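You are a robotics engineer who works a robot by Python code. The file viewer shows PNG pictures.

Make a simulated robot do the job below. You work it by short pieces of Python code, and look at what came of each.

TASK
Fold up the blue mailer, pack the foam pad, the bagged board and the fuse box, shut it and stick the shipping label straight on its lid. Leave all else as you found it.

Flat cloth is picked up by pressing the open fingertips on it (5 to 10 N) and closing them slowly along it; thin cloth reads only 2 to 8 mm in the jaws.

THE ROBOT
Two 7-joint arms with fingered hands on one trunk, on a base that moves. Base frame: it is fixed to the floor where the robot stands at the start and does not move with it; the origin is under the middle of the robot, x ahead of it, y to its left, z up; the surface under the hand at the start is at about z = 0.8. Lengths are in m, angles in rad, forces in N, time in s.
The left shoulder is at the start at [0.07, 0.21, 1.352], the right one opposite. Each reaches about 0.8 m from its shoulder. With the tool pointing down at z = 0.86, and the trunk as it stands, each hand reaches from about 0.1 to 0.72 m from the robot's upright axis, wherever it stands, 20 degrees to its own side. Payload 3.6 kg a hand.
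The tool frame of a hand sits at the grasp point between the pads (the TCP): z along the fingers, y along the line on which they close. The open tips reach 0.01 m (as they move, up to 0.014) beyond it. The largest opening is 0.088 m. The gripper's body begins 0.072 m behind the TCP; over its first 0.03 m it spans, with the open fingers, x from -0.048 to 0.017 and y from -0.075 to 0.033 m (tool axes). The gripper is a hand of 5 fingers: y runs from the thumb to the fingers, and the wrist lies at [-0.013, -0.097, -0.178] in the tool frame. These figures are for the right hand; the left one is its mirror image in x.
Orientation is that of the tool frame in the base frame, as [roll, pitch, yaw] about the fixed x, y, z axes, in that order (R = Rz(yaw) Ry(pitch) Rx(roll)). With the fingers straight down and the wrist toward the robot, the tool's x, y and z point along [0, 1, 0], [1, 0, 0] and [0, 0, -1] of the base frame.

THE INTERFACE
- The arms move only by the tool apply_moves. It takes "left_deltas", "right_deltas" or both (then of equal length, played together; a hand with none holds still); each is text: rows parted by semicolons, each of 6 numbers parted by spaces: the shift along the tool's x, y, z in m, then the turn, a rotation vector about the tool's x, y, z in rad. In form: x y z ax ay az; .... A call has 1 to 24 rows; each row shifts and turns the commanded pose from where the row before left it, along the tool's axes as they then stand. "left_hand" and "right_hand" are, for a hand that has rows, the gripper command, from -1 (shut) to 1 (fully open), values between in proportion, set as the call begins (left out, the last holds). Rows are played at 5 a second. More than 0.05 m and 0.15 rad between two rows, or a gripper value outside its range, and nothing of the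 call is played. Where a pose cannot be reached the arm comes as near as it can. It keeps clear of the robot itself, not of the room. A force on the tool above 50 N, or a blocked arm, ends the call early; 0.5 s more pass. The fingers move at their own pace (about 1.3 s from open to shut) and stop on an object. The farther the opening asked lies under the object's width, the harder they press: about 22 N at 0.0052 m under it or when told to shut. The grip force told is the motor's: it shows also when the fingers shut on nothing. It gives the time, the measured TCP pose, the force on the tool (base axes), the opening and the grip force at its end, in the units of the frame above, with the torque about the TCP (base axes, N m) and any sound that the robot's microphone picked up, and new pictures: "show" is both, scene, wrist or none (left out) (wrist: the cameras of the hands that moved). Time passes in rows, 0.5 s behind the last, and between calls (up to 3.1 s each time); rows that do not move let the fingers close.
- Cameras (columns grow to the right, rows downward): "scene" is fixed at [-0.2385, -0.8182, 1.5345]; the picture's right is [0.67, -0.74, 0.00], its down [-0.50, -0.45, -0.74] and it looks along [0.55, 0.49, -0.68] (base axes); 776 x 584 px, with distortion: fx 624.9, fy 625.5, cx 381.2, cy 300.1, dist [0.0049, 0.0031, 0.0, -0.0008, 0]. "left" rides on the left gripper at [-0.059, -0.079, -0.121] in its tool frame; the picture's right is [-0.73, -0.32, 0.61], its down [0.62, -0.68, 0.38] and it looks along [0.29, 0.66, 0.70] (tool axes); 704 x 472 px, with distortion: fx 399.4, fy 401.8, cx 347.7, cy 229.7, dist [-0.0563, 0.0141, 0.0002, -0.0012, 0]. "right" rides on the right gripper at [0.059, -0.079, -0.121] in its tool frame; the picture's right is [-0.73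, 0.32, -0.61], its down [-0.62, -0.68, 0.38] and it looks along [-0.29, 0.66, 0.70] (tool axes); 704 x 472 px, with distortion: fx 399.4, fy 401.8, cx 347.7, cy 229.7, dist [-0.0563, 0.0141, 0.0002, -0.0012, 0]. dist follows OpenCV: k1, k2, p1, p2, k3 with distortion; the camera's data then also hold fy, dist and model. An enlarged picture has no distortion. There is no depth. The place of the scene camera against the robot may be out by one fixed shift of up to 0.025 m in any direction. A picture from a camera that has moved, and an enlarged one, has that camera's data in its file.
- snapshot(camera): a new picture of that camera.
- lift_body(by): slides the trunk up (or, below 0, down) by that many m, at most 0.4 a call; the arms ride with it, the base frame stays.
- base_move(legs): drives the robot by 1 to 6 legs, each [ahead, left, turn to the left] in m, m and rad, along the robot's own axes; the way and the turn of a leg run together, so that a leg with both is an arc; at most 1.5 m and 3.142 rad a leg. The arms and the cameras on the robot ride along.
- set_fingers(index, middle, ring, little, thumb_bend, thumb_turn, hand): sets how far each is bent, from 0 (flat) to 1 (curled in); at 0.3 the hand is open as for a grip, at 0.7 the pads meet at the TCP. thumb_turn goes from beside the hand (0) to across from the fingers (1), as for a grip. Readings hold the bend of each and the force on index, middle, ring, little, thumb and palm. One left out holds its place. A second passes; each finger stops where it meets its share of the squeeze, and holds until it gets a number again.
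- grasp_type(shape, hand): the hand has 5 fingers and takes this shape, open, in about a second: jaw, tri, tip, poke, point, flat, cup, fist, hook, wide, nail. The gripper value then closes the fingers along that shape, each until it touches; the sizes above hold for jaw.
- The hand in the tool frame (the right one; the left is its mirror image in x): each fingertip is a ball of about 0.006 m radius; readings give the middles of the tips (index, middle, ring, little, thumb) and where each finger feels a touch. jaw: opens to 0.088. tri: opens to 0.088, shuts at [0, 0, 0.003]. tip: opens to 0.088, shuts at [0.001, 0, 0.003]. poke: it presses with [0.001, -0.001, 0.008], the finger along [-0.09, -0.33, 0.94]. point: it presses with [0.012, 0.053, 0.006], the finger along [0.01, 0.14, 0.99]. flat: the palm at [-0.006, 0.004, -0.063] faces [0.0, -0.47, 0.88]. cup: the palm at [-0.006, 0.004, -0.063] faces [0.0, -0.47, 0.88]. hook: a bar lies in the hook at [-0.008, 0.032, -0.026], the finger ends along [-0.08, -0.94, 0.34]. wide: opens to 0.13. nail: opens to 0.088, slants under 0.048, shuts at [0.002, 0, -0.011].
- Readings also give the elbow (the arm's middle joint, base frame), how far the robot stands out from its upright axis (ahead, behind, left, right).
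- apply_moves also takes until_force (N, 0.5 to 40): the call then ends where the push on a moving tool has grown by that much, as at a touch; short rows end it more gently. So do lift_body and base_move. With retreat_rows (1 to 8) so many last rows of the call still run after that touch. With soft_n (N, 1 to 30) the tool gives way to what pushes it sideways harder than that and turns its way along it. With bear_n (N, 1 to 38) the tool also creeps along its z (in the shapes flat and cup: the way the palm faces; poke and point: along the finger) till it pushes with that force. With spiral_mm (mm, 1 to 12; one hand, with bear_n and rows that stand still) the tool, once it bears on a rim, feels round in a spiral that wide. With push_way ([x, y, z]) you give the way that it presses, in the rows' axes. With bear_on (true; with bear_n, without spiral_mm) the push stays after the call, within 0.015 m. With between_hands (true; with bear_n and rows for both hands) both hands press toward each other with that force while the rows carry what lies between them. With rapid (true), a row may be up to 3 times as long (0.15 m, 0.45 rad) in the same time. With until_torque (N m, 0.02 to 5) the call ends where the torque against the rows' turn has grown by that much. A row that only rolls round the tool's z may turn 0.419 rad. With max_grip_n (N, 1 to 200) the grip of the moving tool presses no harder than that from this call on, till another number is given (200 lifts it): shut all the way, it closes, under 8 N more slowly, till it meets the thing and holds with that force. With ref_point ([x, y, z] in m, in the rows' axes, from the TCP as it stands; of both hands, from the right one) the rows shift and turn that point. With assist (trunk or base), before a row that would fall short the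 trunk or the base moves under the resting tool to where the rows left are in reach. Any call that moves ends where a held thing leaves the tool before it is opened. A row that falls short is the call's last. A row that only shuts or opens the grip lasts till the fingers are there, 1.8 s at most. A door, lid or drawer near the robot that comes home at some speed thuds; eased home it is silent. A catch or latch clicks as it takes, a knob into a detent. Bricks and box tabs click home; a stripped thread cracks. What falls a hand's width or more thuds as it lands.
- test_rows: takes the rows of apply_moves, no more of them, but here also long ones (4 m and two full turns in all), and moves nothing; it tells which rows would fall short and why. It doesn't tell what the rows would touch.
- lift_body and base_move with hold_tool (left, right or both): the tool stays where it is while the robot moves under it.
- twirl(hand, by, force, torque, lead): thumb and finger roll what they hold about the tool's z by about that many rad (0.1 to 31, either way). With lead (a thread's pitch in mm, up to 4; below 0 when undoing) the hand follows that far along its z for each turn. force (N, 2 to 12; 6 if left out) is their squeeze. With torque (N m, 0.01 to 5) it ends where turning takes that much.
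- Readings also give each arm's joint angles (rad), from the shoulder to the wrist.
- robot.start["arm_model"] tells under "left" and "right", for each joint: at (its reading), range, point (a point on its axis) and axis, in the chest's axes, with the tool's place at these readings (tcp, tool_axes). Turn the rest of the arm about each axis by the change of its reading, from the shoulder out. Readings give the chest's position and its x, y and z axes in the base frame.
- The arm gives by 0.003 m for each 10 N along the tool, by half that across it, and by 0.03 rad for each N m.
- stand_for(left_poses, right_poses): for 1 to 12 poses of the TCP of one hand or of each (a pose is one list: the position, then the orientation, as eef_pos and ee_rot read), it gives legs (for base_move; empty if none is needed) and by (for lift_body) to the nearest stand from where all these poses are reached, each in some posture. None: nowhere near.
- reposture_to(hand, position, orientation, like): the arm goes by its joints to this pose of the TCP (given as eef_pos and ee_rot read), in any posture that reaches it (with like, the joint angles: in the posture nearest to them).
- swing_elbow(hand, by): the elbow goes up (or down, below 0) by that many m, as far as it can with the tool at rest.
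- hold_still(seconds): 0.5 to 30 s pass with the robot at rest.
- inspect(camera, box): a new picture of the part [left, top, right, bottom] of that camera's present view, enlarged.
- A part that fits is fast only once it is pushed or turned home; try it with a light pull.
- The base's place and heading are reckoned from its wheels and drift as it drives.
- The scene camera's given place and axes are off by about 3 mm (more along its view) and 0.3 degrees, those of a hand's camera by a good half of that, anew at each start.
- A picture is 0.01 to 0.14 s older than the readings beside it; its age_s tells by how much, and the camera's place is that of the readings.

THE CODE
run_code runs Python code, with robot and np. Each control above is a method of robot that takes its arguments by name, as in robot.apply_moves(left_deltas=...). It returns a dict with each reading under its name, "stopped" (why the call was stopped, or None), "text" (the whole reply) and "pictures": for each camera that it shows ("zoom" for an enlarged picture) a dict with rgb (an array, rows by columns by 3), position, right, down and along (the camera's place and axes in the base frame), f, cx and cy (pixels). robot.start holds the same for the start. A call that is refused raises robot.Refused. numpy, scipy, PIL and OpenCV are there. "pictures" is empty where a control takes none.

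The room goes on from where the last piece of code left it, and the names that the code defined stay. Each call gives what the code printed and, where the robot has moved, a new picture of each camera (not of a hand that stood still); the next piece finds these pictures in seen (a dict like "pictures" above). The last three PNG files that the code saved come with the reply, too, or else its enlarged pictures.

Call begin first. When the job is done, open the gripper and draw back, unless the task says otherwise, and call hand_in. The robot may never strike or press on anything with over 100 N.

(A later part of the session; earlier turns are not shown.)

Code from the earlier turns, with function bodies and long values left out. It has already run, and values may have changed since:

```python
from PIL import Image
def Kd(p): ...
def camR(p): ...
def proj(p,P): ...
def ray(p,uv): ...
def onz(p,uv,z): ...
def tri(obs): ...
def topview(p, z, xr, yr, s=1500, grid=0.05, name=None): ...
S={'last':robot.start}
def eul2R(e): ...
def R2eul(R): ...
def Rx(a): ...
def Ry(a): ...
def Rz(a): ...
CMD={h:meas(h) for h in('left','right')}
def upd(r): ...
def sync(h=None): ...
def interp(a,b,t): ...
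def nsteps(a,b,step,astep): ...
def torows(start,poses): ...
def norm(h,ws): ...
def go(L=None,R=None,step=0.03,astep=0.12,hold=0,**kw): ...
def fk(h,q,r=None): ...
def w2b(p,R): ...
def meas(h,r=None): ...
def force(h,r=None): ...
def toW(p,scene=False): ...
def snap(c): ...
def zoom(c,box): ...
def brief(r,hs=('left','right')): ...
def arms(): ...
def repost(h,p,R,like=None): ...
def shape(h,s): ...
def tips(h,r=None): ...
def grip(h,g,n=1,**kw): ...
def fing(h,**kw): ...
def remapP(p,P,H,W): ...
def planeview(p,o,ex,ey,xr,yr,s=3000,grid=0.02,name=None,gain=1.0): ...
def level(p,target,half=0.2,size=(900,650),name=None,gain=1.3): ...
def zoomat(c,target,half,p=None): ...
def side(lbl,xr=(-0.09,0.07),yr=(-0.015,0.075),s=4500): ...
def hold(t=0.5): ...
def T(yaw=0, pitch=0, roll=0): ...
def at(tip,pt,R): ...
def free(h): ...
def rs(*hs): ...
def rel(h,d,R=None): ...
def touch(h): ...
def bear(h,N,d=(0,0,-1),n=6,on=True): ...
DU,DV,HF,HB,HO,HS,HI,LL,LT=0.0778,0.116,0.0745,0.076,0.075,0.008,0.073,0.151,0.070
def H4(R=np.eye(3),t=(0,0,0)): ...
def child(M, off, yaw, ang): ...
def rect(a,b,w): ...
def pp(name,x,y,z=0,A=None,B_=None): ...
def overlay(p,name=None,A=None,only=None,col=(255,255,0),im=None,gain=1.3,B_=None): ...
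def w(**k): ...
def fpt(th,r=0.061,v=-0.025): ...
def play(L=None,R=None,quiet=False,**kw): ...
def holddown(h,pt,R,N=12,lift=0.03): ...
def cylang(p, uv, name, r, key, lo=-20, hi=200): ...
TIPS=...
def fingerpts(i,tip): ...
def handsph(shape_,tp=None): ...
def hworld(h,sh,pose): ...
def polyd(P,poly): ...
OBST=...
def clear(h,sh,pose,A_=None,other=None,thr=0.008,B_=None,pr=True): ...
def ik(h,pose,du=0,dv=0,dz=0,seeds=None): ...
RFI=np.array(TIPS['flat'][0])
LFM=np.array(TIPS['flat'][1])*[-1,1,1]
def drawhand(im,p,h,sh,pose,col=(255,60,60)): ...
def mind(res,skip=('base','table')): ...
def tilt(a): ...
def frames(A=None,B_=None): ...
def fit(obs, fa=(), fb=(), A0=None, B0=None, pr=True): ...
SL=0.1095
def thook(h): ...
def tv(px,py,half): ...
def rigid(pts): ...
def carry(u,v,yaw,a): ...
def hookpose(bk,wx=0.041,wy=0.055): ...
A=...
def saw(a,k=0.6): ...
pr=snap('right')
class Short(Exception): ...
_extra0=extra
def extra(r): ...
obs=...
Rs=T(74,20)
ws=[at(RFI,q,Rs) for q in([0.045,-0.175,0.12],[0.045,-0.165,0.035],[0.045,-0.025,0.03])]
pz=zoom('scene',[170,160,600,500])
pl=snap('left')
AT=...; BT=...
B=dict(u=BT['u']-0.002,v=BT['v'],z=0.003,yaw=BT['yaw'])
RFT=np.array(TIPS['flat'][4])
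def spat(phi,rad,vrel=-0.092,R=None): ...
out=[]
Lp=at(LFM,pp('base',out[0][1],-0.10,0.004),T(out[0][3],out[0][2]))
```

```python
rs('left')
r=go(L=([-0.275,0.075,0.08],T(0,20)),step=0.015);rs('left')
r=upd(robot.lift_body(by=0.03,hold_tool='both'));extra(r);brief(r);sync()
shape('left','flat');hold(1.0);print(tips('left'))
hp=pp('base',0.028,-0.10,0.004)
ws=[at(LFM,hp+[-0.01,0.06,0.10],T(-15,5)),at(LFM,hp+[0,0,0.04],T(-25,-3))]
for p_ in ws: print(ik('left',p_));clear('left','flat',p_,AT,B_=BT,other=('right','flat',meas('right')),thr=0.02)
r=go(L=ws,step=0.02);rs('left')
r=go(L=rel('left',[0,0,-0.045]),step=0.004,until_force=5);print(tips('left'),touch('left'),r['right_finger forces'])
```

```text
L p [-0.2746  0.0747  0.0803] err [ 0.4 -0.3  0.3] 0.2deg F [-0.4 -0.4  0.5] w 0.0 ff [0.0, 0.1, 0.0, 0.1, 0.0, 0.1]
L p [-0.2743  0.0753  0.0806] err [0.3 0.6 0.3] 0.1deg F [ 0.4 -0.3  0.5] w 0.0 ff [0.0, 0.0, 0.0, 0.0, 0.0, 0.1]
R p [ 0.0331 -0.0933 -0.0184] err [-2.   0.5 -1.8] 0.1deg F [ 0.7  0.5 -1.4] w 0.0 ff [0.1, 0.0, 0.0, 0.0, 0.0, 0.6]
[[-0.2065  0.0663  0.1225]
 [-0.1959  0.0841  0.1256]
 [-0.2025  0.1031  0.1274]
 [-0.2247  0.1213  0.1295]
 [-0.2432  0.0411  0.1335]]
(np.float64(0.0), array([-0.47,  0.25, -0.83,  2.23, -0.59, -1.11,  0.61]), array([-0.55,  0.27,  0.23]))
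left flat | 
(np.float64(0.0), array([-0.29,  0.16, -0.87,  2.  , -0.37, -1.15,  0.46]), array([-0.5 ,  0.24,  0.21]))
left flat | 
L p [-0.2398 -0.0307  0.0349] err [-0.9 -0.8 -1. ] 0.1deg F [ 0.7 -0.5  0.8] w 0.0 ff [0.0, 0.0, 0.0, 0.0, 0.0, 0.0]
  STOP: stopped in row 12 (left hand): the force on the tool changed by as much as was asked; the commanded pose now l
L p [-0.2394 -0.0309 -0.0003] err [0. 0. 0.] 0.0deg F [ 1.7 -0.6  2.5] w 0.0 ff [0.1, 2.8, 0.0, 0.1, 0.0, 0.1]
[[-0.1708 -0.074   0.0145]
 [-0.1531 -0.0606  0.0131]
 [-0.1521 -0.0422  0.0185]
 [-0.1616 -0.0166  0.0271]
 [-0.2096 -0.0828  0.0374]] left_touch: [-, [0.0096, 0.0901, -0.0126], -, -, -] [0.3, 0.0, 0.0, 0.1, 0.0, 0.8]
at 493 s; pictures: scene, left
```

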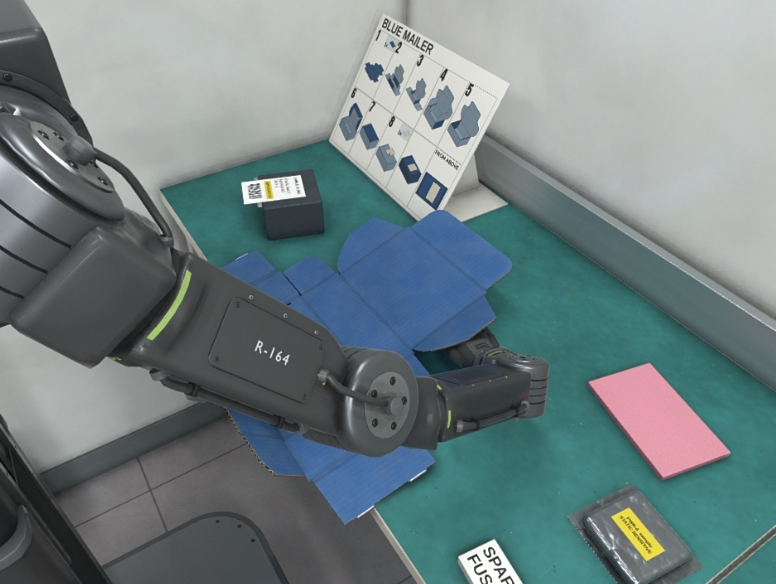

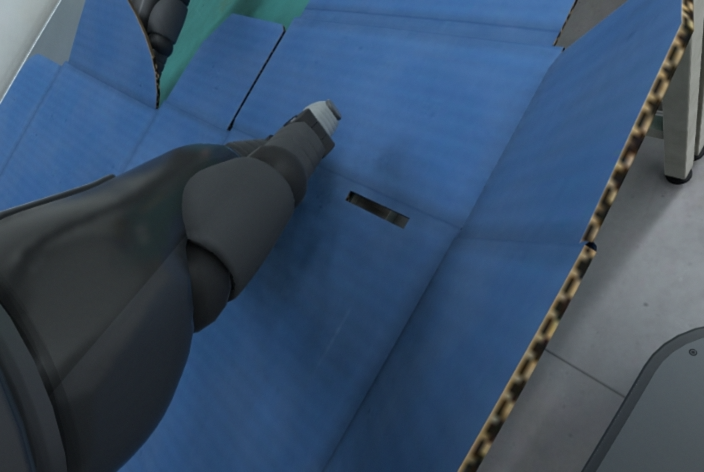

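```python
r=bear('left',12,n=8);print(tips('left')[:,2],touch('left'),r['right_finger forces'])
sync('left');tm=CMD['left'][0]+CMD['left'][1]@LFM
pw=[float(x) for x in T(0,2).T@np.array([0,0,-1.])]
r=go(L=[at(LFM,tm,T(-25,a)) for a in(0,3,6)],astep=0.02,hold=2,bear_n=12,bear_on=True,push_way=pw);print(tips('left')[:,2],touch('left'))
sync('right')
r=go(R=[spat(p_,0.115-(p_-17)*0.0002) for p_ in(20,28,36,44)],step=0.008);print(r['left_finger forces'],touch('right'))
if not r['stopped']:
    r=go(R=[spat(p_,0.115-(p_-17)*0.0002) for p_ in(52,60,66)],step=0.008);print(r['left_finger forces'],touch('right'))
overlay(snap('left'),'o1.png',A=w(Bk=68,lid=12,wR=25));
```

```text
L p [-0.2397 -0.0308 -0.0066] err [-0.3  0.1 -6.3] 0.7deg F [-0.6  0.3  8.8] w 0.0804 ff [0.0, 7.4, 0.3, 0.1, 0.1, 0.1]
[0.014  0.0097 0.0131 0.0213 0.0317] left_touch: [-, [0.0085, 0.0911, -0.0162], -, -, -] [0.0, 0.0, 0.0, 0.0, 0.6, 1.5]
L p [-0.2361 -0.0321 -0.0175] err [ 1.2 -0.5  0.8] 0.2deg F [0.6 0.2 8.6] w 0.0804 ff [0.1, 8.7, 0.0, 0.1, 0.0, 0.1]
[0.0115 0.0085 0.013  0.0186 0.0268] left_touch: [-, [0.0085, 0.0885, -0.0132], -, -, -]
R p [-0.0023 -0.0865  0.027 ] err [-1.2  0.3  1.6] 0.2deg F [ 3.5  0.  -1.1] w 0.0 ff [0.0, 0.1, 0.1, 0.1, 2.9, 0.1]
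[0.0, 10.4, 0.0, 0.1, 0.0, 0.0] right_touch: [-, -, -, -, [0.0383, 0.0466, -0.0433]]
R p [-0.0361 -0.088   0.0467] err [ 1.  -0.4  1.3] 0.1deg F [ 1.9 -0.9 -1.4] w 0.0 ff [0.0, 0.1, 0.0, 0.0, 2.0, 0.0]
[0.0, 11.4, 0.1, 0.1, 0.0, 0.0] right_touch: [-, -, -, -, [0.0374, 0.032, -0.0501]]
at 502 s; pictures: scene, right, left, o1.png
```

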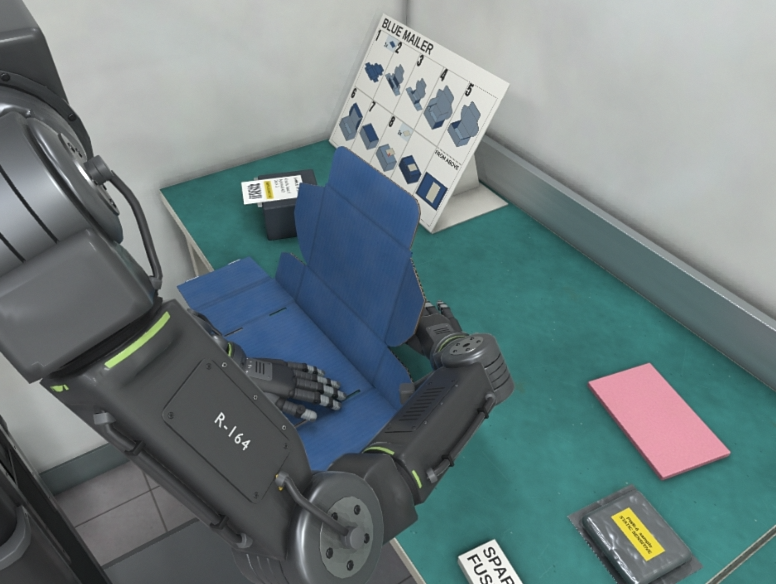

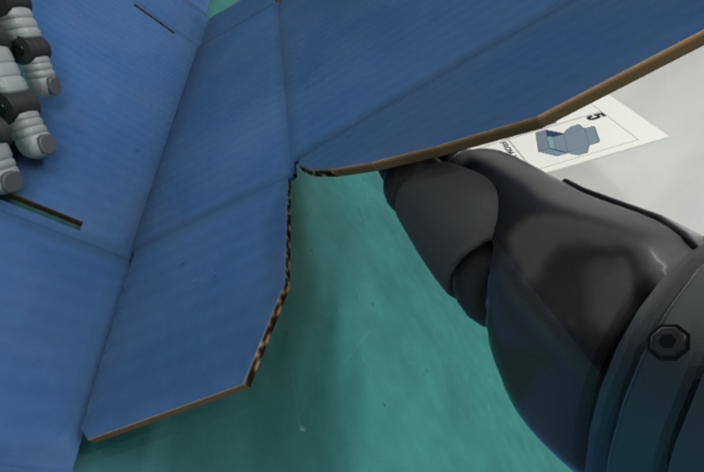

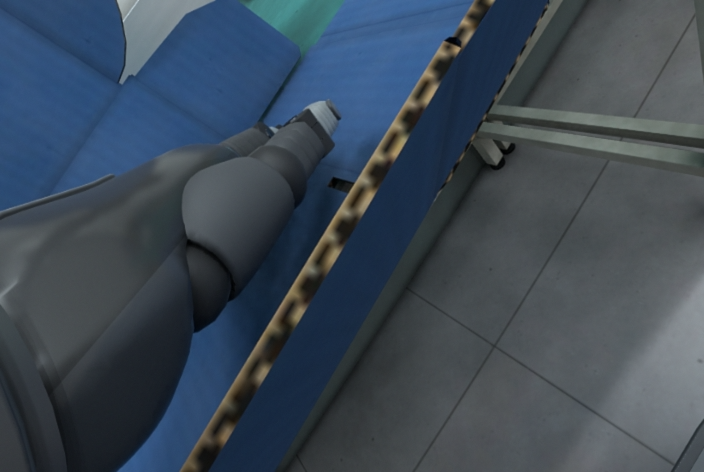

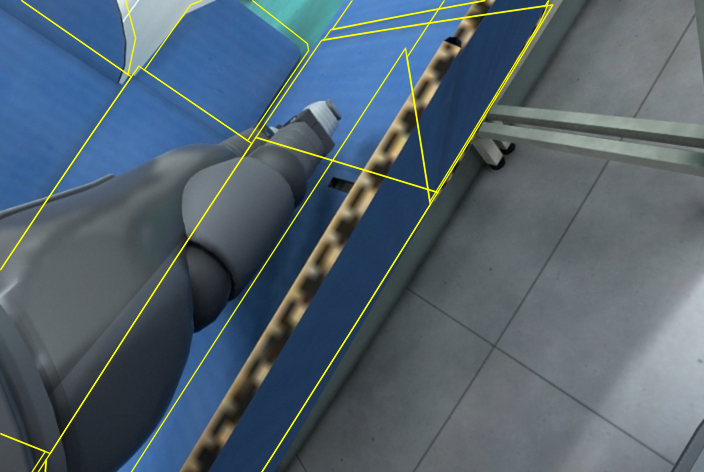

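```python
r=go(R=[spat(p_,0.105) for p_ in(74,82,90)],step=0.008);print(r['left_finger forces'],touch('right'))
if not r['stopped']:
    r=go(R=[spat(p_,0.103) for p_ in(97,104,110)],step=0.008);print(r['left_finger forces'],touch('right'))
pr=snap('right');overlay(pr,'o1.png',A=w(Bk=110,lid=12,wR=25));
```

```text
R p [-0.0806 -0.0896  0.0553] err [-0.7 -0.8  1. ] 0.2deg F [ 1.3 -1.1 -0.1] w 0.0 ff [0.0, 0.0, 0.0, 0.0, 2.5, 0.0]
[0.0, 11.0, 0.0, 0.1, 0.0, 0.0] right_touch: [-, -, -, -, [0.0274, 0.0282, -0.0516]]
R p [-0.1153 -0.0902  0.0474] err [-0.2 -0.4  1.3] 0.1deg F [ 2.7 -1.3  0. ] w 0.0 ff [0.1, 0.0, 0.0, 0.0, 2.0, 0.0]
[0.0, 11.5, 0.0, 0.1, 0.0, 0.0] right_touch: [-, -, -, -, [0.034, 0.0312, -0.0452]]
at 506 s; pictures: scene, right, o1.png
```

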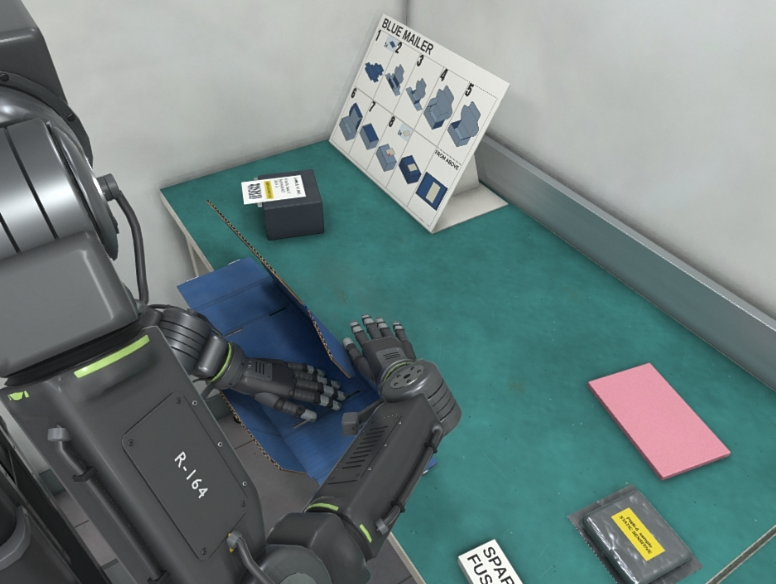

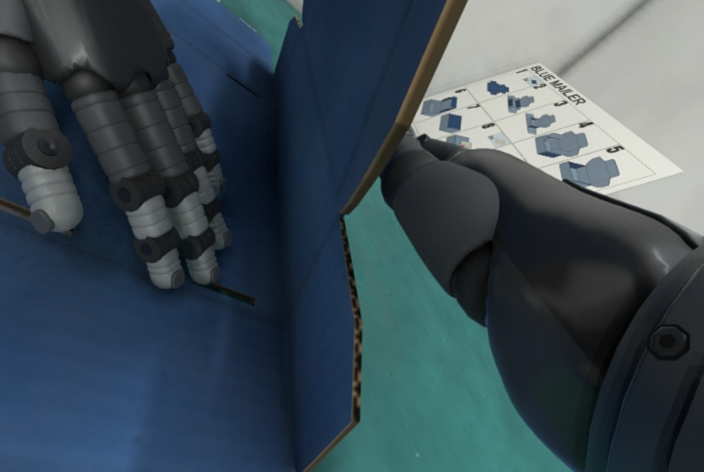

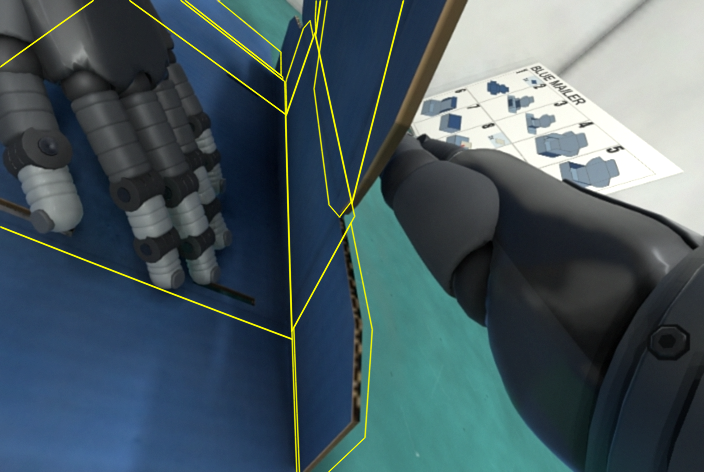

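```python
A.update(Bk=112,lid=5,wR=14)
A,B=fit([(pr,'base',(0.056,-SL),(254,302)),(pr,'eBR',(0.072,0.058),(355,422)),(pr,'eBR',(0.047,0.0725),(357,330)),(pr,'Bk',(HB,-0.1115),(341,215)),(pr,'base',(0.041,SL),(241,85)),(pr,'base',(-0.025,-SL),(73,233))],('Bk',),('u','v','yaw'))
for p_ in(116,121,126,130):
    r=go(R=[spat(p_,0.102)],step=0.006);print(p_,r['left_finger forces'],force('left').round(1),touch('right'))
    if r['stopped'] or np.linalg.norm(r['right_wrist_force'])>7:break
pr=snap('right');overlay(pr,'o1.png',A=w(Bk=130,lid=8,wR=14),only=['base','Bk','eBR','oR']);
```

```text
{'Bk': np.float64(115.3)} {'u': np.float64(-0.1864), 'v': np.float64(0.0406), 'yaw': np.float64(3.7849)} res [ 3.  5.  2.  4.  1. -9. -2. -6.  3.  1. -3.  4.]
R p [-0.1241 -0.0877  0.0427] err [-0.7 -0.6  1.7] 0.3deg F [ 1.5 -0.8  1.9] w 0.0 ff [0.1, 0.1, 0.0, 0.1, 2.0, 0.1]
116 [0.1, 11.7, 0.0, 0.0, 0.0, 0.0] [ 0.3  1.  11.9] right_touch: [-, -, -, -, [0.0332, 0.0321, -0.0445]]
R p [-0.132  -0.0879  0.039 ] err [-0.8 -0.2  2.3] 0.2deg F [ 1.3 -2.   1.2] w 0.0 ff [0.0, 0.0, 0.0, 0.1, 2.1, 0.0]
121 [0.0, 11.6, 0.1, 0.1, 0.0, 0.1] [ 0.7  1.5 12.3] right_touch: [-, -, -, -, [0.0304, 0.0306, -0.0456]]
R p [-0.1399 -0.0889  0.0346] err [-1.3 -0.7  2.8] 0.2deg F [ 2.2 -0.3  1.8] w 0.0 ff [0.0, 0.1, 0.0, 0.0, 2.2, 0.0]
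126 [0.0, 11.1, 0.0, 0.1, 0.0, 0.0] [ 1.2  1.7 10.7] right_touch: [-, -, -, -, [0.0314, 0.0448, -0.0369]]
R p [-0.1438 -0.0889  0.0297] err [ 0.4 -0.3  2.3] 0.1deg F [1.3 0.9 2.3] w 0.0 ff [0.1, 0.0, 0.0, 0.0, 2.1, 0.1]
130 [0.0, 11.3, 0.0, 0.0, 0.0, 0.0] [ 0.2  1.5 11.8] right_touch: [-, -, -, -, [0.033, 0.0456, -0.0359]]
at 510 s; pictures: scene, right, o1.png
```

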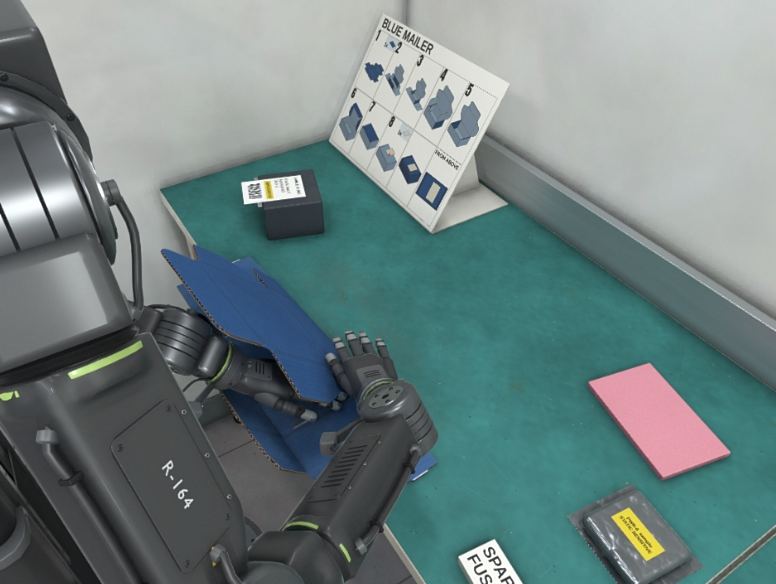

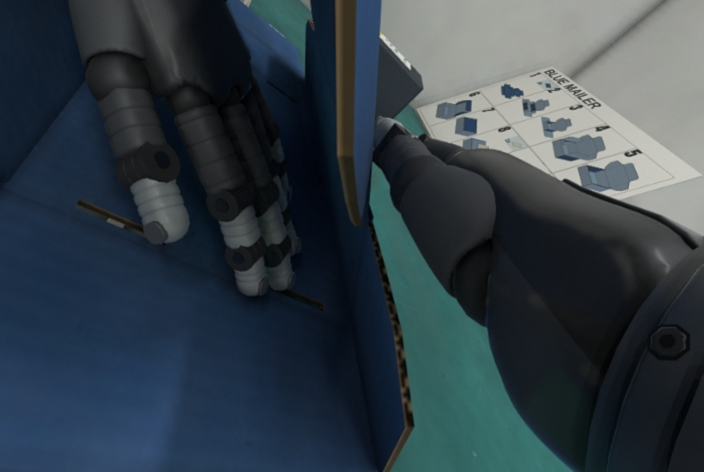

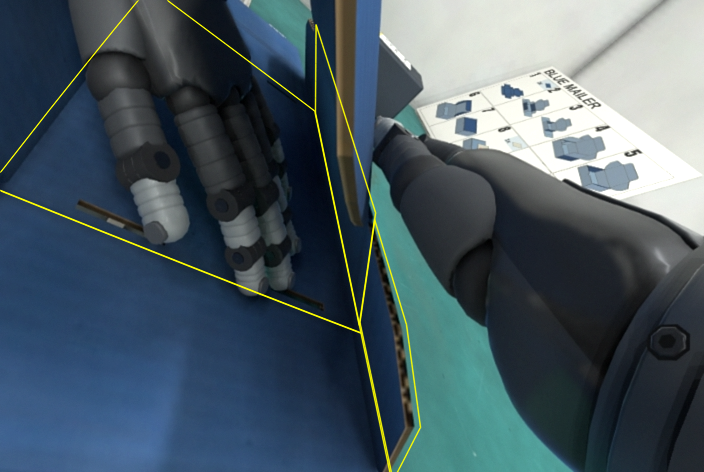

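```python
for p_ in(115,100,90,80,70):
    r=go(R=[spat(p_+5,0.104),spat(p_,0.104)],step=0.008,quiet=True);print(p_,r['right_finger forces'])
rs('right')
pr=snap('right');overlay(pr,'o1.png',A=w(Bk=90,lid=0,wR=14));overlay(zoom('scene',[150,100,550,500]),'o2.png',A=w(Bk=90,lid=0,wR=14));
```

```text
115 [0.0, 0.1, 0.0, 0.0, 0.6, 0.0]
100 [0.1, 0.0, 0.0, 0.0, 0.6, 0.0]
90 [0.0, 0.0, 0.0, 0.0, 0.0, 0.0]
80 [0.1, 0.0, 0.0, 0.0, 0.0, 0.1]
70 [0.1, 0.1, 0.0, 0.1, 0.0, 0.0]
at 517 s; pictures: scene, right, o1.png, o2.png
```

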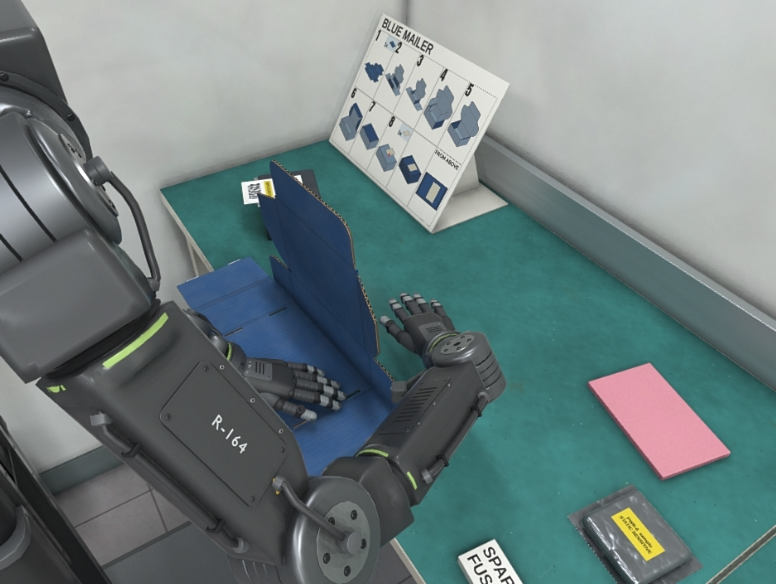

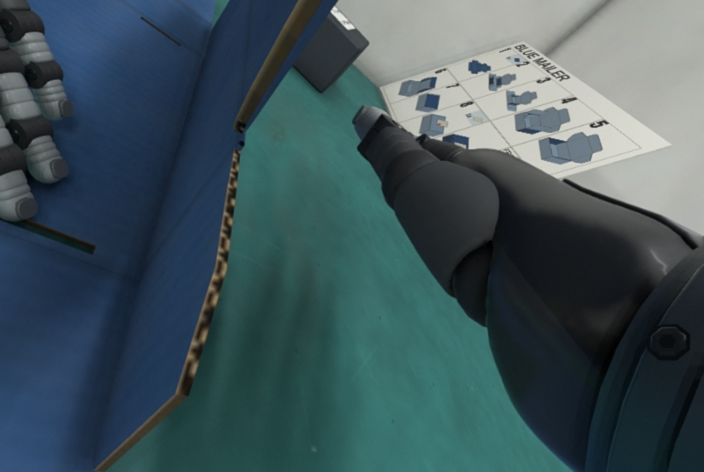

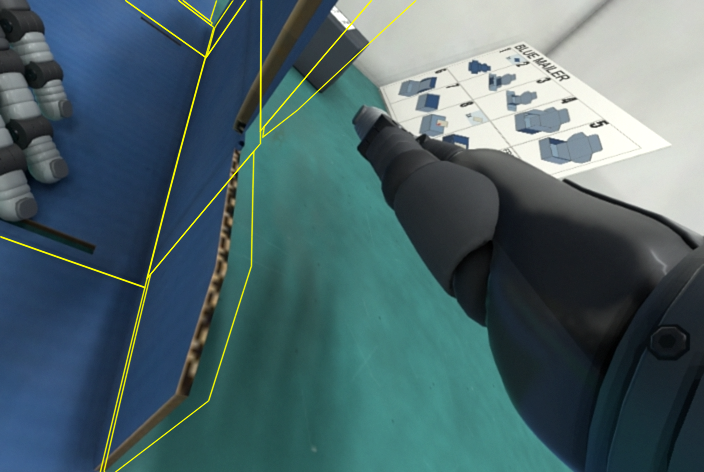

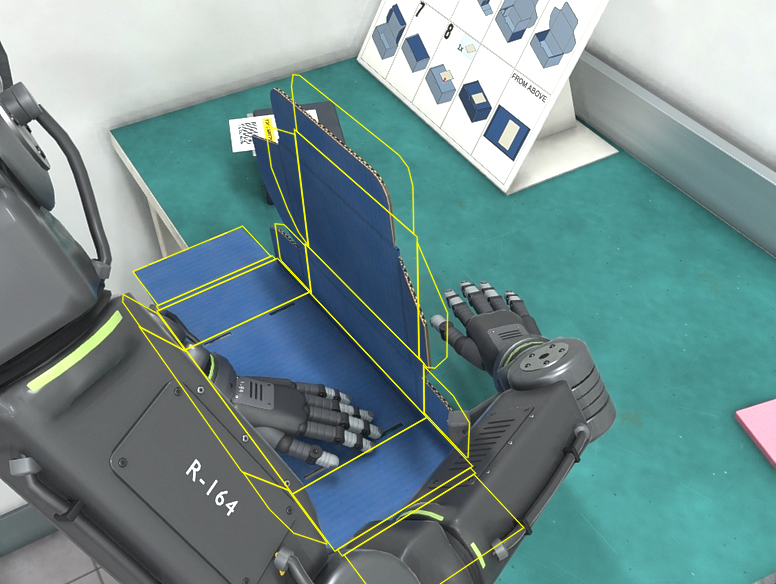

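```python
A.update(Bk=96,lid=0)
A,B=fit([(pr,'base',(0.056,-SL),(94,250)),(pr,'eBR',(0.072,0.058),(180,393)),(pr,'eBR',(0.047,0.0725),(217,265)),(pr,'Bk',(HB,-0.1115),(234,150)),(pr,'base',(0.041,SL),(160,31)),(pr,'base',(DU,-DV),(137,281))],('Bk',),('u','v','yaw'))
rs('right')
r=go(R=[rel('right',[0,-0.15,0.04]),([-0.19,-0.25,0.13],T(55,15))],step=0.025);rs('right')
shape('right','point');hold(1.0);RP=np.array(S['last']['right_fingertips'][0]);print(RP)
Rq=T(50,12)
def lidpush(bk,ld,gap=0.0): return at(RP,pp('lid',0.055,-0.085,0.006+gap,w(Bk=bk,lid=ld)),Rq)
oth=('left','flat',meas('left'))
for bk,ld,g in((96,0,0.025),(80,-6,0),(60,-14,0),(45,-15,0)):
    print(bk,ik('right',lidpush(bk,ld,g)));clear('right','point',lidpush(bk,ld,g),w(Bk=bk,lid=ld),other=oth,thr=0.012)
r=go(R=lidpush(96,0,0.025),step=0.02);rs('right')
overlay(snap('right'),'o1.png');
```

```text
{'Bk': np.float64(94.6)} {'u': np.float64(-0.1858), 'v': np.float64(0.0405), 'yaw': np.float64(3.1288)} res [ -7.   3.  -2.   6.   6.  -8.   7. -17.   2.  -1.   5.   7.]
R p [-0.1903 -0.2507  0.1303] err [-0.3 -0.7  0.3] 0.3deg F [-0.2 -0.6  0.7] w 0.0 ff [0.0, 0.0, 0.0, 0.1, 0.0, 0.0]
[ 0.0111  0.0539 -0.0001]
96 (np.float64(0.0), array([ 0.19,  0.99, -1.03,  2.27,  0.3 , -0.64,  0.44]), array([-0.39, -0.45,  0.33]))
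right point | wR/palm:1 wR/little1:3 wR/little2:6 wR/ring1:10
80 (np.float64(0.0), array([ 0.47,  0.93, -1.15,  2.1 ,  0.51, -0.6 ,  0.37]), array([-0.33, -0.44,  0.34]))
right point | wR/little1:-5 wR/little2:-5 lid/index3:1 wR/palm:1 wR/ring1:2 wR/ring2:2 wR/little3:5 lid/index2:6 wR/middle1:10 wR/middle2:10 wR/index3:11 wR/index2:12
60 (np.float64(0.0), array([ 0.47,  0.8 , -1.07,  1.88,  0.71, -0.58,  0.11]), array([-0.32, -0.41,  0.31]))
right point | lid/index3:0 lid/index2:10 wR/ring1:10 wR/ring2:10 wR/index3:11 wR/little1:11 wR/little2:11
45 (np.float64(0.0), array([ 0.49,  0.72, -1.05,  1.72,  0.82, -0.54, -0.04]), array([-0.31, -0.39,  0.3 ]))
right point | lid/index3:-1 wR/index3:10 lid/index2:11
R p [-0.1731 -0.0906  0.118 ] err [ 0.2 -0.6 -0.7] 0.2deg F [-0.6 -0.1  0.3] w 0.0805 ff [0.0, 0.0, 0.0, 0.1, 0.1, 0.0]
at 526 s; pictures: scene, right, o1.png
```

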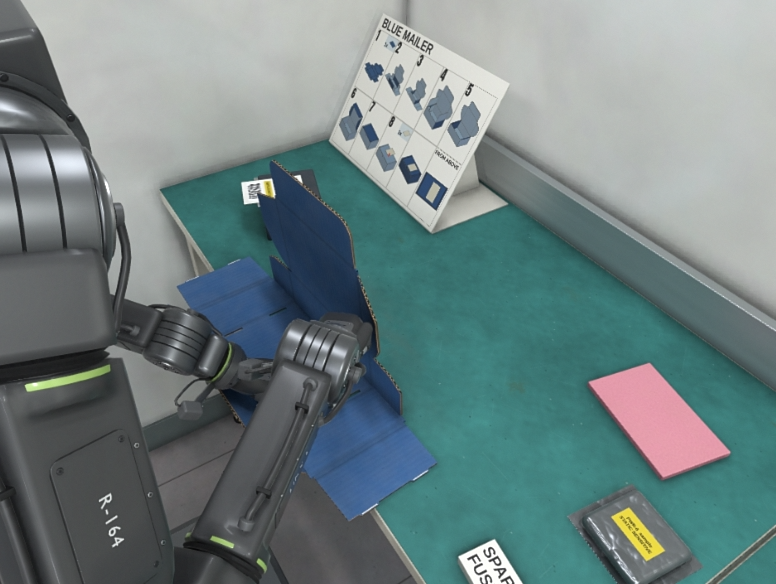

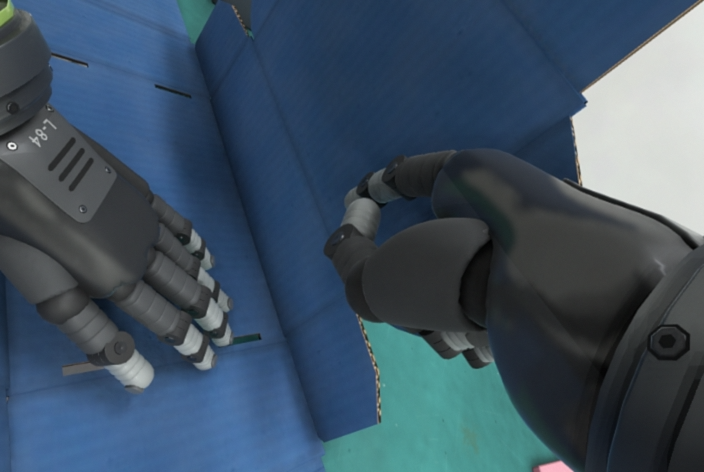

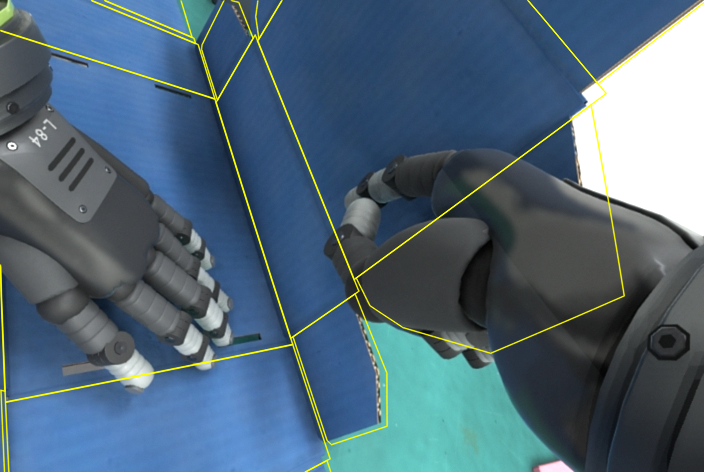

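```python
def child(M,off,yaw,ang):
    return M@H4(Rz(yaw),np.array(off)+[0,0,-0.0015])@H4(Ry(-ang))@H4(t=(0,0,0.0015))
for bk,ld in((90,-2),(75,-7),(60,-12),(52,-14)):
    r=go(R=lidpush(bk,ld),step=0.008);print(bk,touch('right'))
pr=snap('right');overlay(pr,'o1.png',A=w(Bk=52,lid=-14));overlay(zoom('scene',[150,100,550,500]),'o2.png',A=w(Bk=52,lid=-14));
```

```text
R p [-0.1337 -0.0876  0.1223] err [0.6 0.3 0.9] 0.3deg F [-0.4 -0.5  0.3] w 0.0805 ff [0.0, 0.0, 0.0, 0.2, 0.0, 0.0]
90 None
R p [-0.0946 -0.0867  0.1176] err [ 1.  -0.9  0.2] 0.3deg F [-0.3  0.3 -0.4] w 0.0805 ff [0.0, 0.0, 0.0, 0.3, 0.1, 0.0]
75 right_touch: [-, -, -, [-0.0431, 0.0114, -0.036], -]
R p [-0.0586 -0.084   0.1031] err [ 1.1 -0.2  1.2] 0.3deg F [-0.5 -0.7  1. ] w 0.0001 ff [0.5, 0.0, 0.0, 0.0, 0.0, 0.0]
60 right_touch: [[0.0095, 0.0596, 0.0038], -, -, -, -]
R p [-0.0429 -0.0817  0.0909] err [0.5 1.2 1. ] 0.3deg F [ 0.1 -0.5  0.3] w 0.0804 ff [0.6, 0.0, 0.1, 0.0, 0.0, 0.0]
52 right_touch: [[0.0078, 0.0574, 0.005], -, -, -, -]
at 532 s; pictures: scene, right, o1.png, o2.png
```

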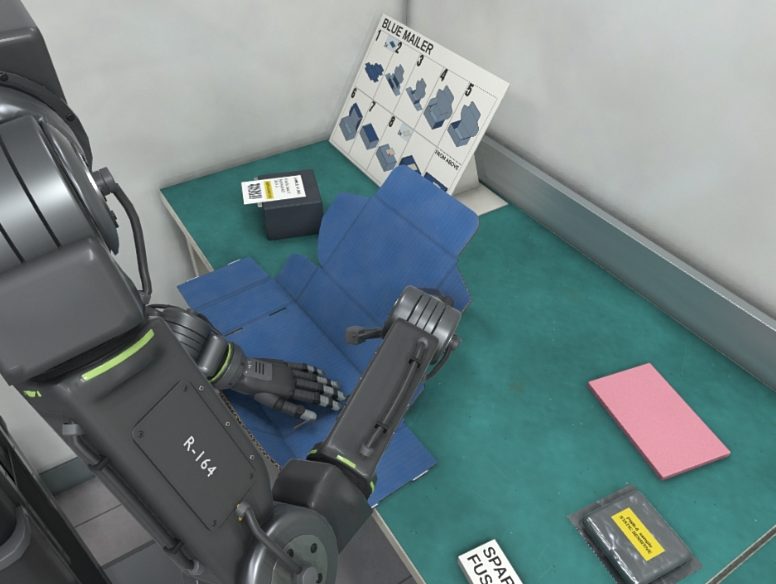

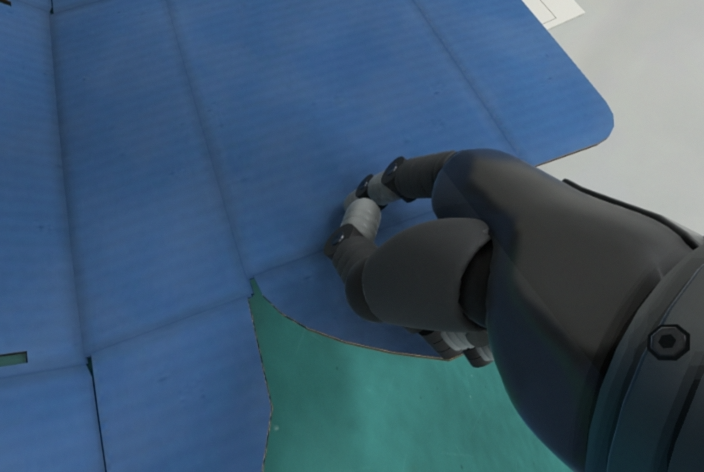

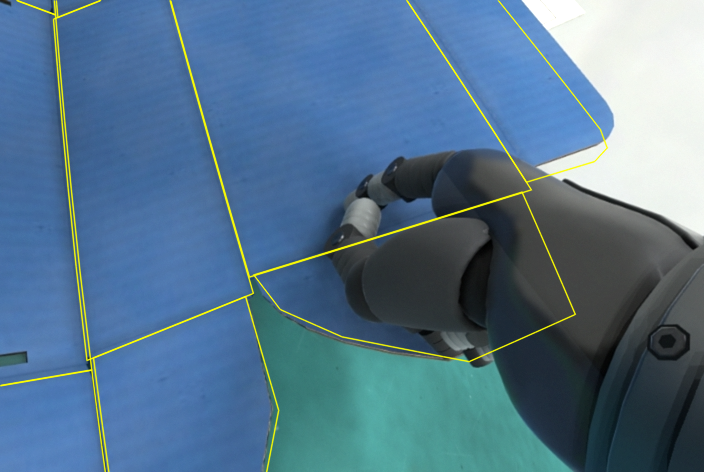

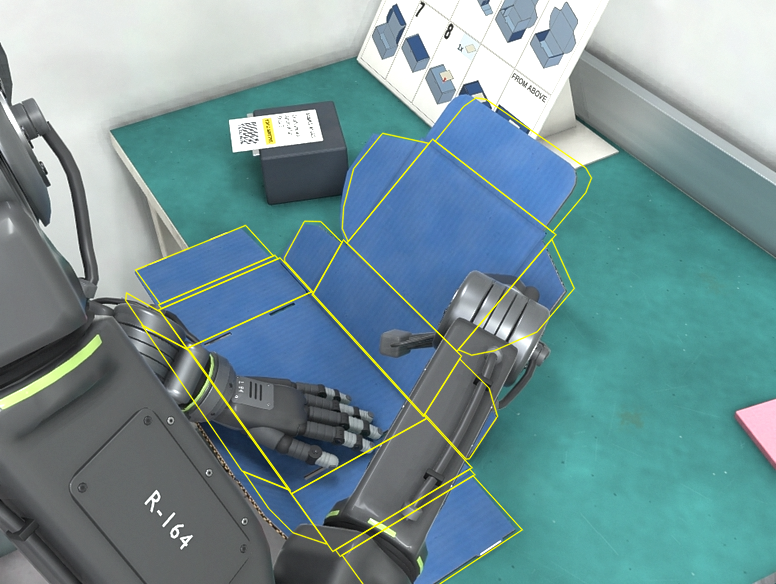

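```python
for bk,ld in((62,-8),(72,-4),(82,0),(92,0)):
    r=go(R=lidpush(bk,ld,0.003),step=0.008,quiet=True);print(bk,r['right_finger forces'])
r=go(R=lidpush(96,0,0.025),step=0.01);rs('right')
pr=snap('right');overlay(pr,'o1.png',A=w(Bk=70,lid=-3));overlay(zoom('scene',[150,100,550,500]),'o2.png',A=w(Bk=70,lid=-3));
```

```text
62 [0.1, 0.0, 0.0, 0.0, 0.0, 0.0]
72 [0.0, 0.0, 0.0, 0.0, 0.0, 0.0]
82 [0.0, 0.1, 0.0, 0.1, 0.0, 0.0]
92 [0.0, 0.0, 0.0, 0.1, 0.0, 0.0]
R p [-0.1732 -0.0903  0.1184] err [ 1.6 -0.1  1.3] 0.3deg F [-0.4  0.3 -0.3] w 0.0804 ff [0.0, 0.0, 0.0, 0.0, 0.1, 0.1]
at 539 s; pictures: scene, right, o1.png, o2.png
```

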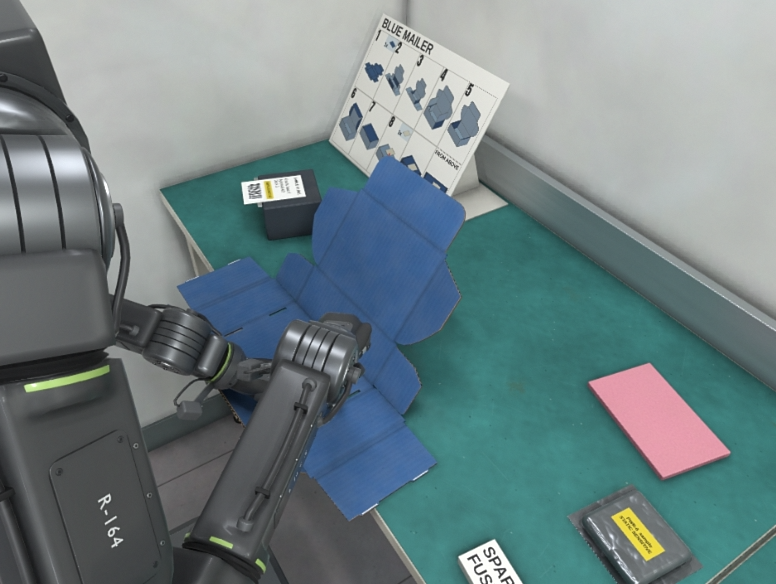

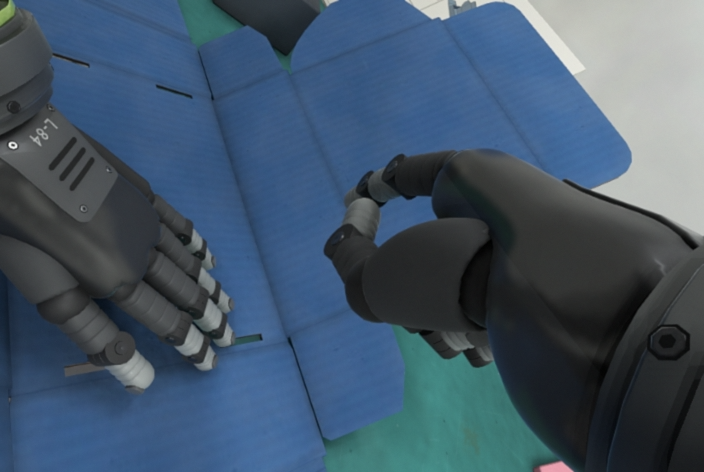

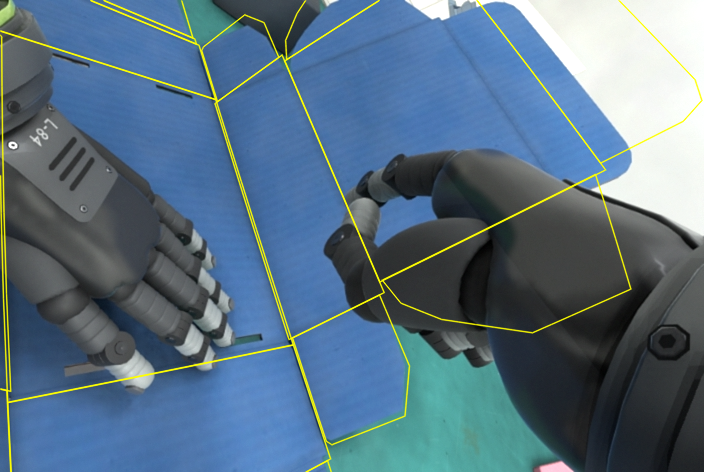

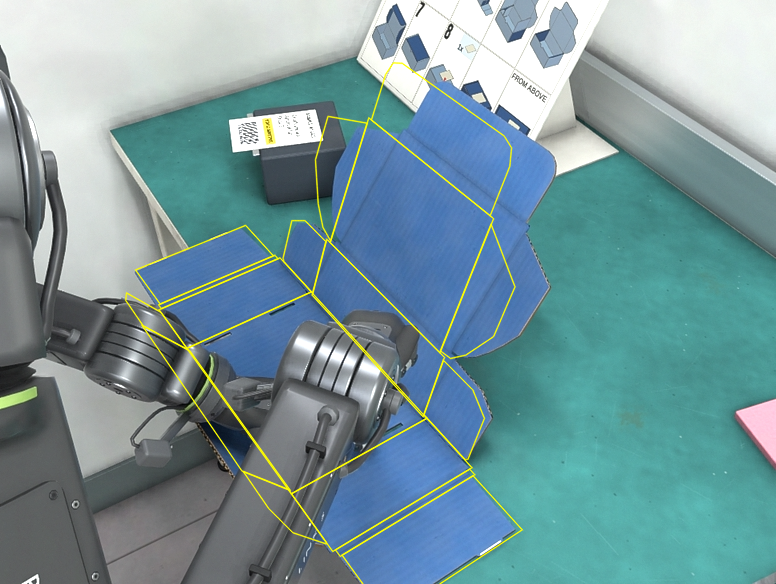

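```python
pz=zoom('scene',[150,100,550,500])
A,B=fit([(pr,'base',(0.056,-SL),(262,336)),(pr,'base',(-0.056,-SL),(65,371)),(pr,'base',(0.041,SL),(174,91)),(pr,'lid',(0,0.104),(292,70)),(pr,'lid',(LL,0.104),(443,19)),(pr,'eBR',(0.072,0.058),(401,412)),(pr,'eBR',(0.069,0.003),(330,439)),(pr,'eBL',(0.072,0.058),(247,26)),(pz,'wR',(0.067,0.121),(550,287)),(pz,'lid',(LL,-0.104),(529,229))],('Bk','lid','wR'),('u','v','yaw'),A0=w(Bk=62,lid=-12))
def lidpush(bk,ld,gap=0.0,x=0.135): return at(RP,pp('lid',x,-0.08,0.006+gap,w(Bk=bk,lid=ld)),T(45,5))
r=go(R=[lidpush(A['Bk'],A['lid'],0.05),lidpush(A['Bk'],A['lid'],0.012)],step=0.02);rs('right')
for bk,ld in((59,-22),(56,-35),(55,-46)):
    r=go(R=lidpush(bk,ld),step=0.008);print(bk,touch('right'))
r=go(R=lidpush(62,-12,0.02),step=0.012);rs('right')
pr=snap('right');overlay(pr,'o1.png',A=w(Bk=60,lid=-38));overlay(zoom('scene',[150,100,550,500]),'o2.png',A=w(Bk=60,lid=-38));
```

```text
{'Bk': np.float64(80.7), 'lid': np.float64(-36.5), 'wR': np.float64(7.6)} {'u': np.float64(-0.1757), 'v': np.float64(0.0475), 'yaw': np.float64(-0.1606)} res [  6.  -2.  10. -18.  21.   4.  -3. -13.   6.   2.  -5.   5.  -6.  -2. -64.  67.  -3.   6.  -1.   1.]
R p [-0.033  -0.0786  0.1782] err [-0.   0.2 -1.7] 0.4deg F [-0.2  0.1  0.7] w 0.0804 ff [0.0, 0.0, 0.0, 0.0, 0.0, 0.0]
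R p [ 0.0146 -0.0795  0.1508] err [ 0.3 -0.6  1.7] 0.5deg F [ 0.1 -0.2 -0.6] w 0.0804 ff [0.2, 0.0, 0.0, 0.1, 0.1, 0.0]
59 None
R p [ 0.037  -0.0785  0.1155] err [-0.6  0.5  0.4] 0.5deg F [0.4 1.2 0. ] w 0.0804 ff [0.3, 0.1, 0.0, 0.0, 0.0, 0.1]
56 None
R p [ 0.0492 -0.0785  0.0883] err [1.6 0.5 0.8] 0.5deg F [ 0.5  0.  -0.3] w 0.0 ff [0.2, 0.1, 0.0, 0.0, 0.0, 0.0]
55 None
R p [-0.0283 -0.0788  0.1853] err [-1.5 -0.   0.4] 0.5deg F [0.  0.2 0. ] w 0.0 ff [0.1, 0.0, 0.0, 0.0, 0.0, 0.1]
at 550 s; pictures: scene, right, o1.png, o2.png
```

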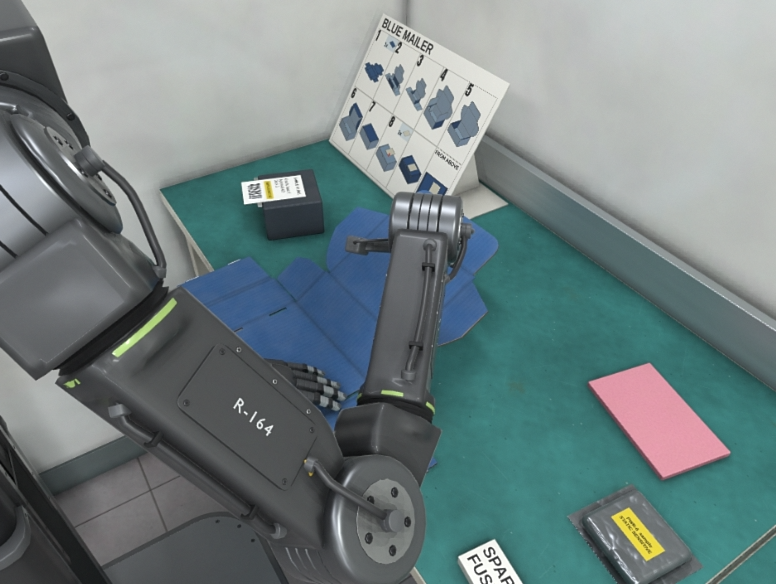

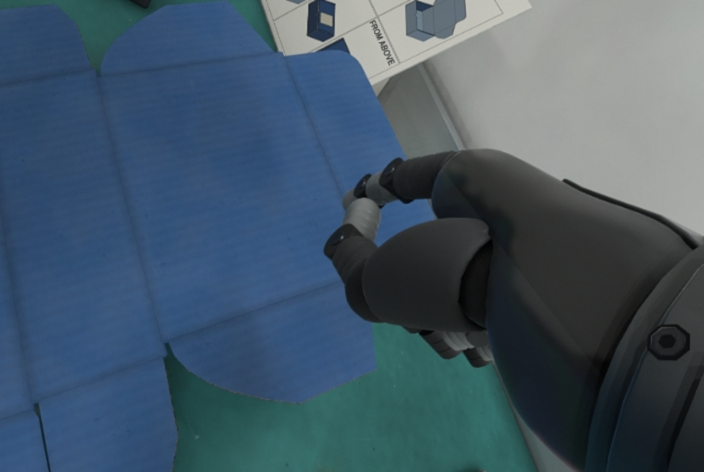

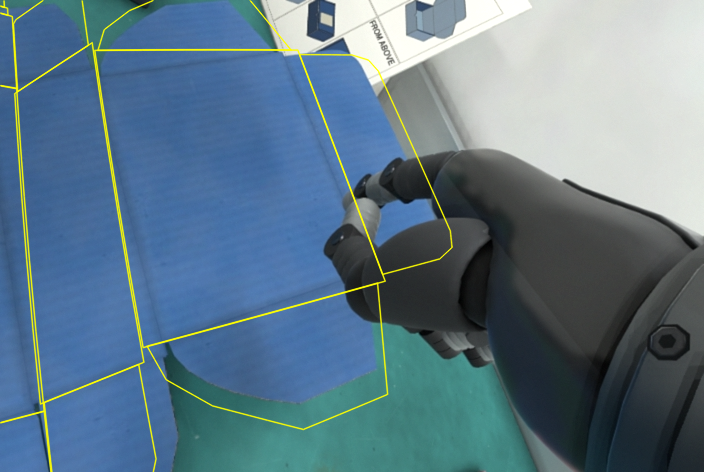

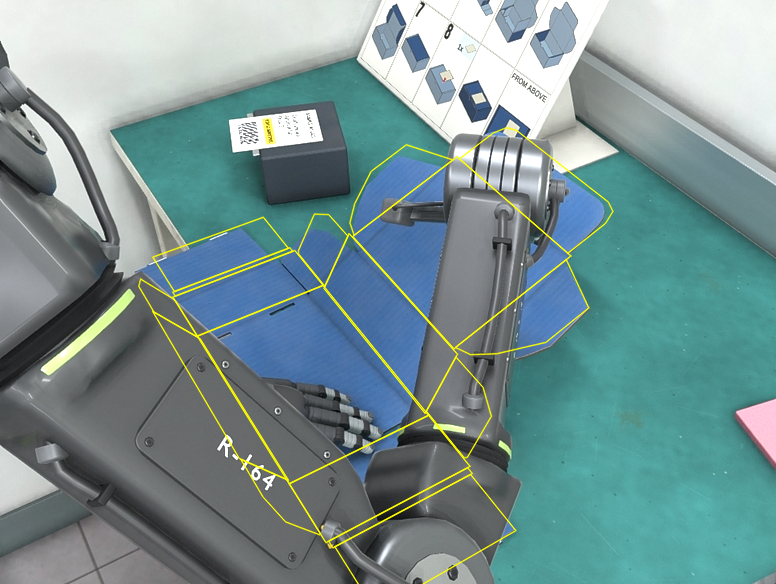

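```python
B=dict(u=-0.1858,v=0.0405,z=0.003,yaw=3.1)
pz=zoom('scene',[150,100,550,500])
A,B=fit([(pr,'lid',(0,-0.104),(166,343)),(pr,'lid',(0,0.104),(99,70)),(pr,'lid',(LL,0.104),(284,56)),(pr,'wR',(0.067,0.068),(303,403)),(pr,'wR',(0.067,0.121),(374,372)),(pr,'base',(DU,-0.1115),(37,404)),(pz,'base',(0.041,SL),(281,309)),(pz,'wR',(0.067,0.121),(588,309)),(pz,'wL',(0.067,-0.121),(402,158))],('Bk','lid','wR'),('u','v','yaw'),A0=w(Bk=50,lid=-30,wR=13))
overlay(pr,'o1.png');overlay(pz,'o2.png');
```

```text
{'Bk': np.float64(32.2), 'lid': np.float64(-9.1), 'wR': np.float64(4.4)} {'u': np.float64(-0.1877), 'v': np.float64(0.0436), 'yaw': np.float64(3.6925)} res [-2. -2. -3.  2. -0.  1.  3.  1.  3. -1. -5. -2.  1. -2.  9.  1. -0. -3.]
at 550 s; pictures: o1.png, o2.png
```

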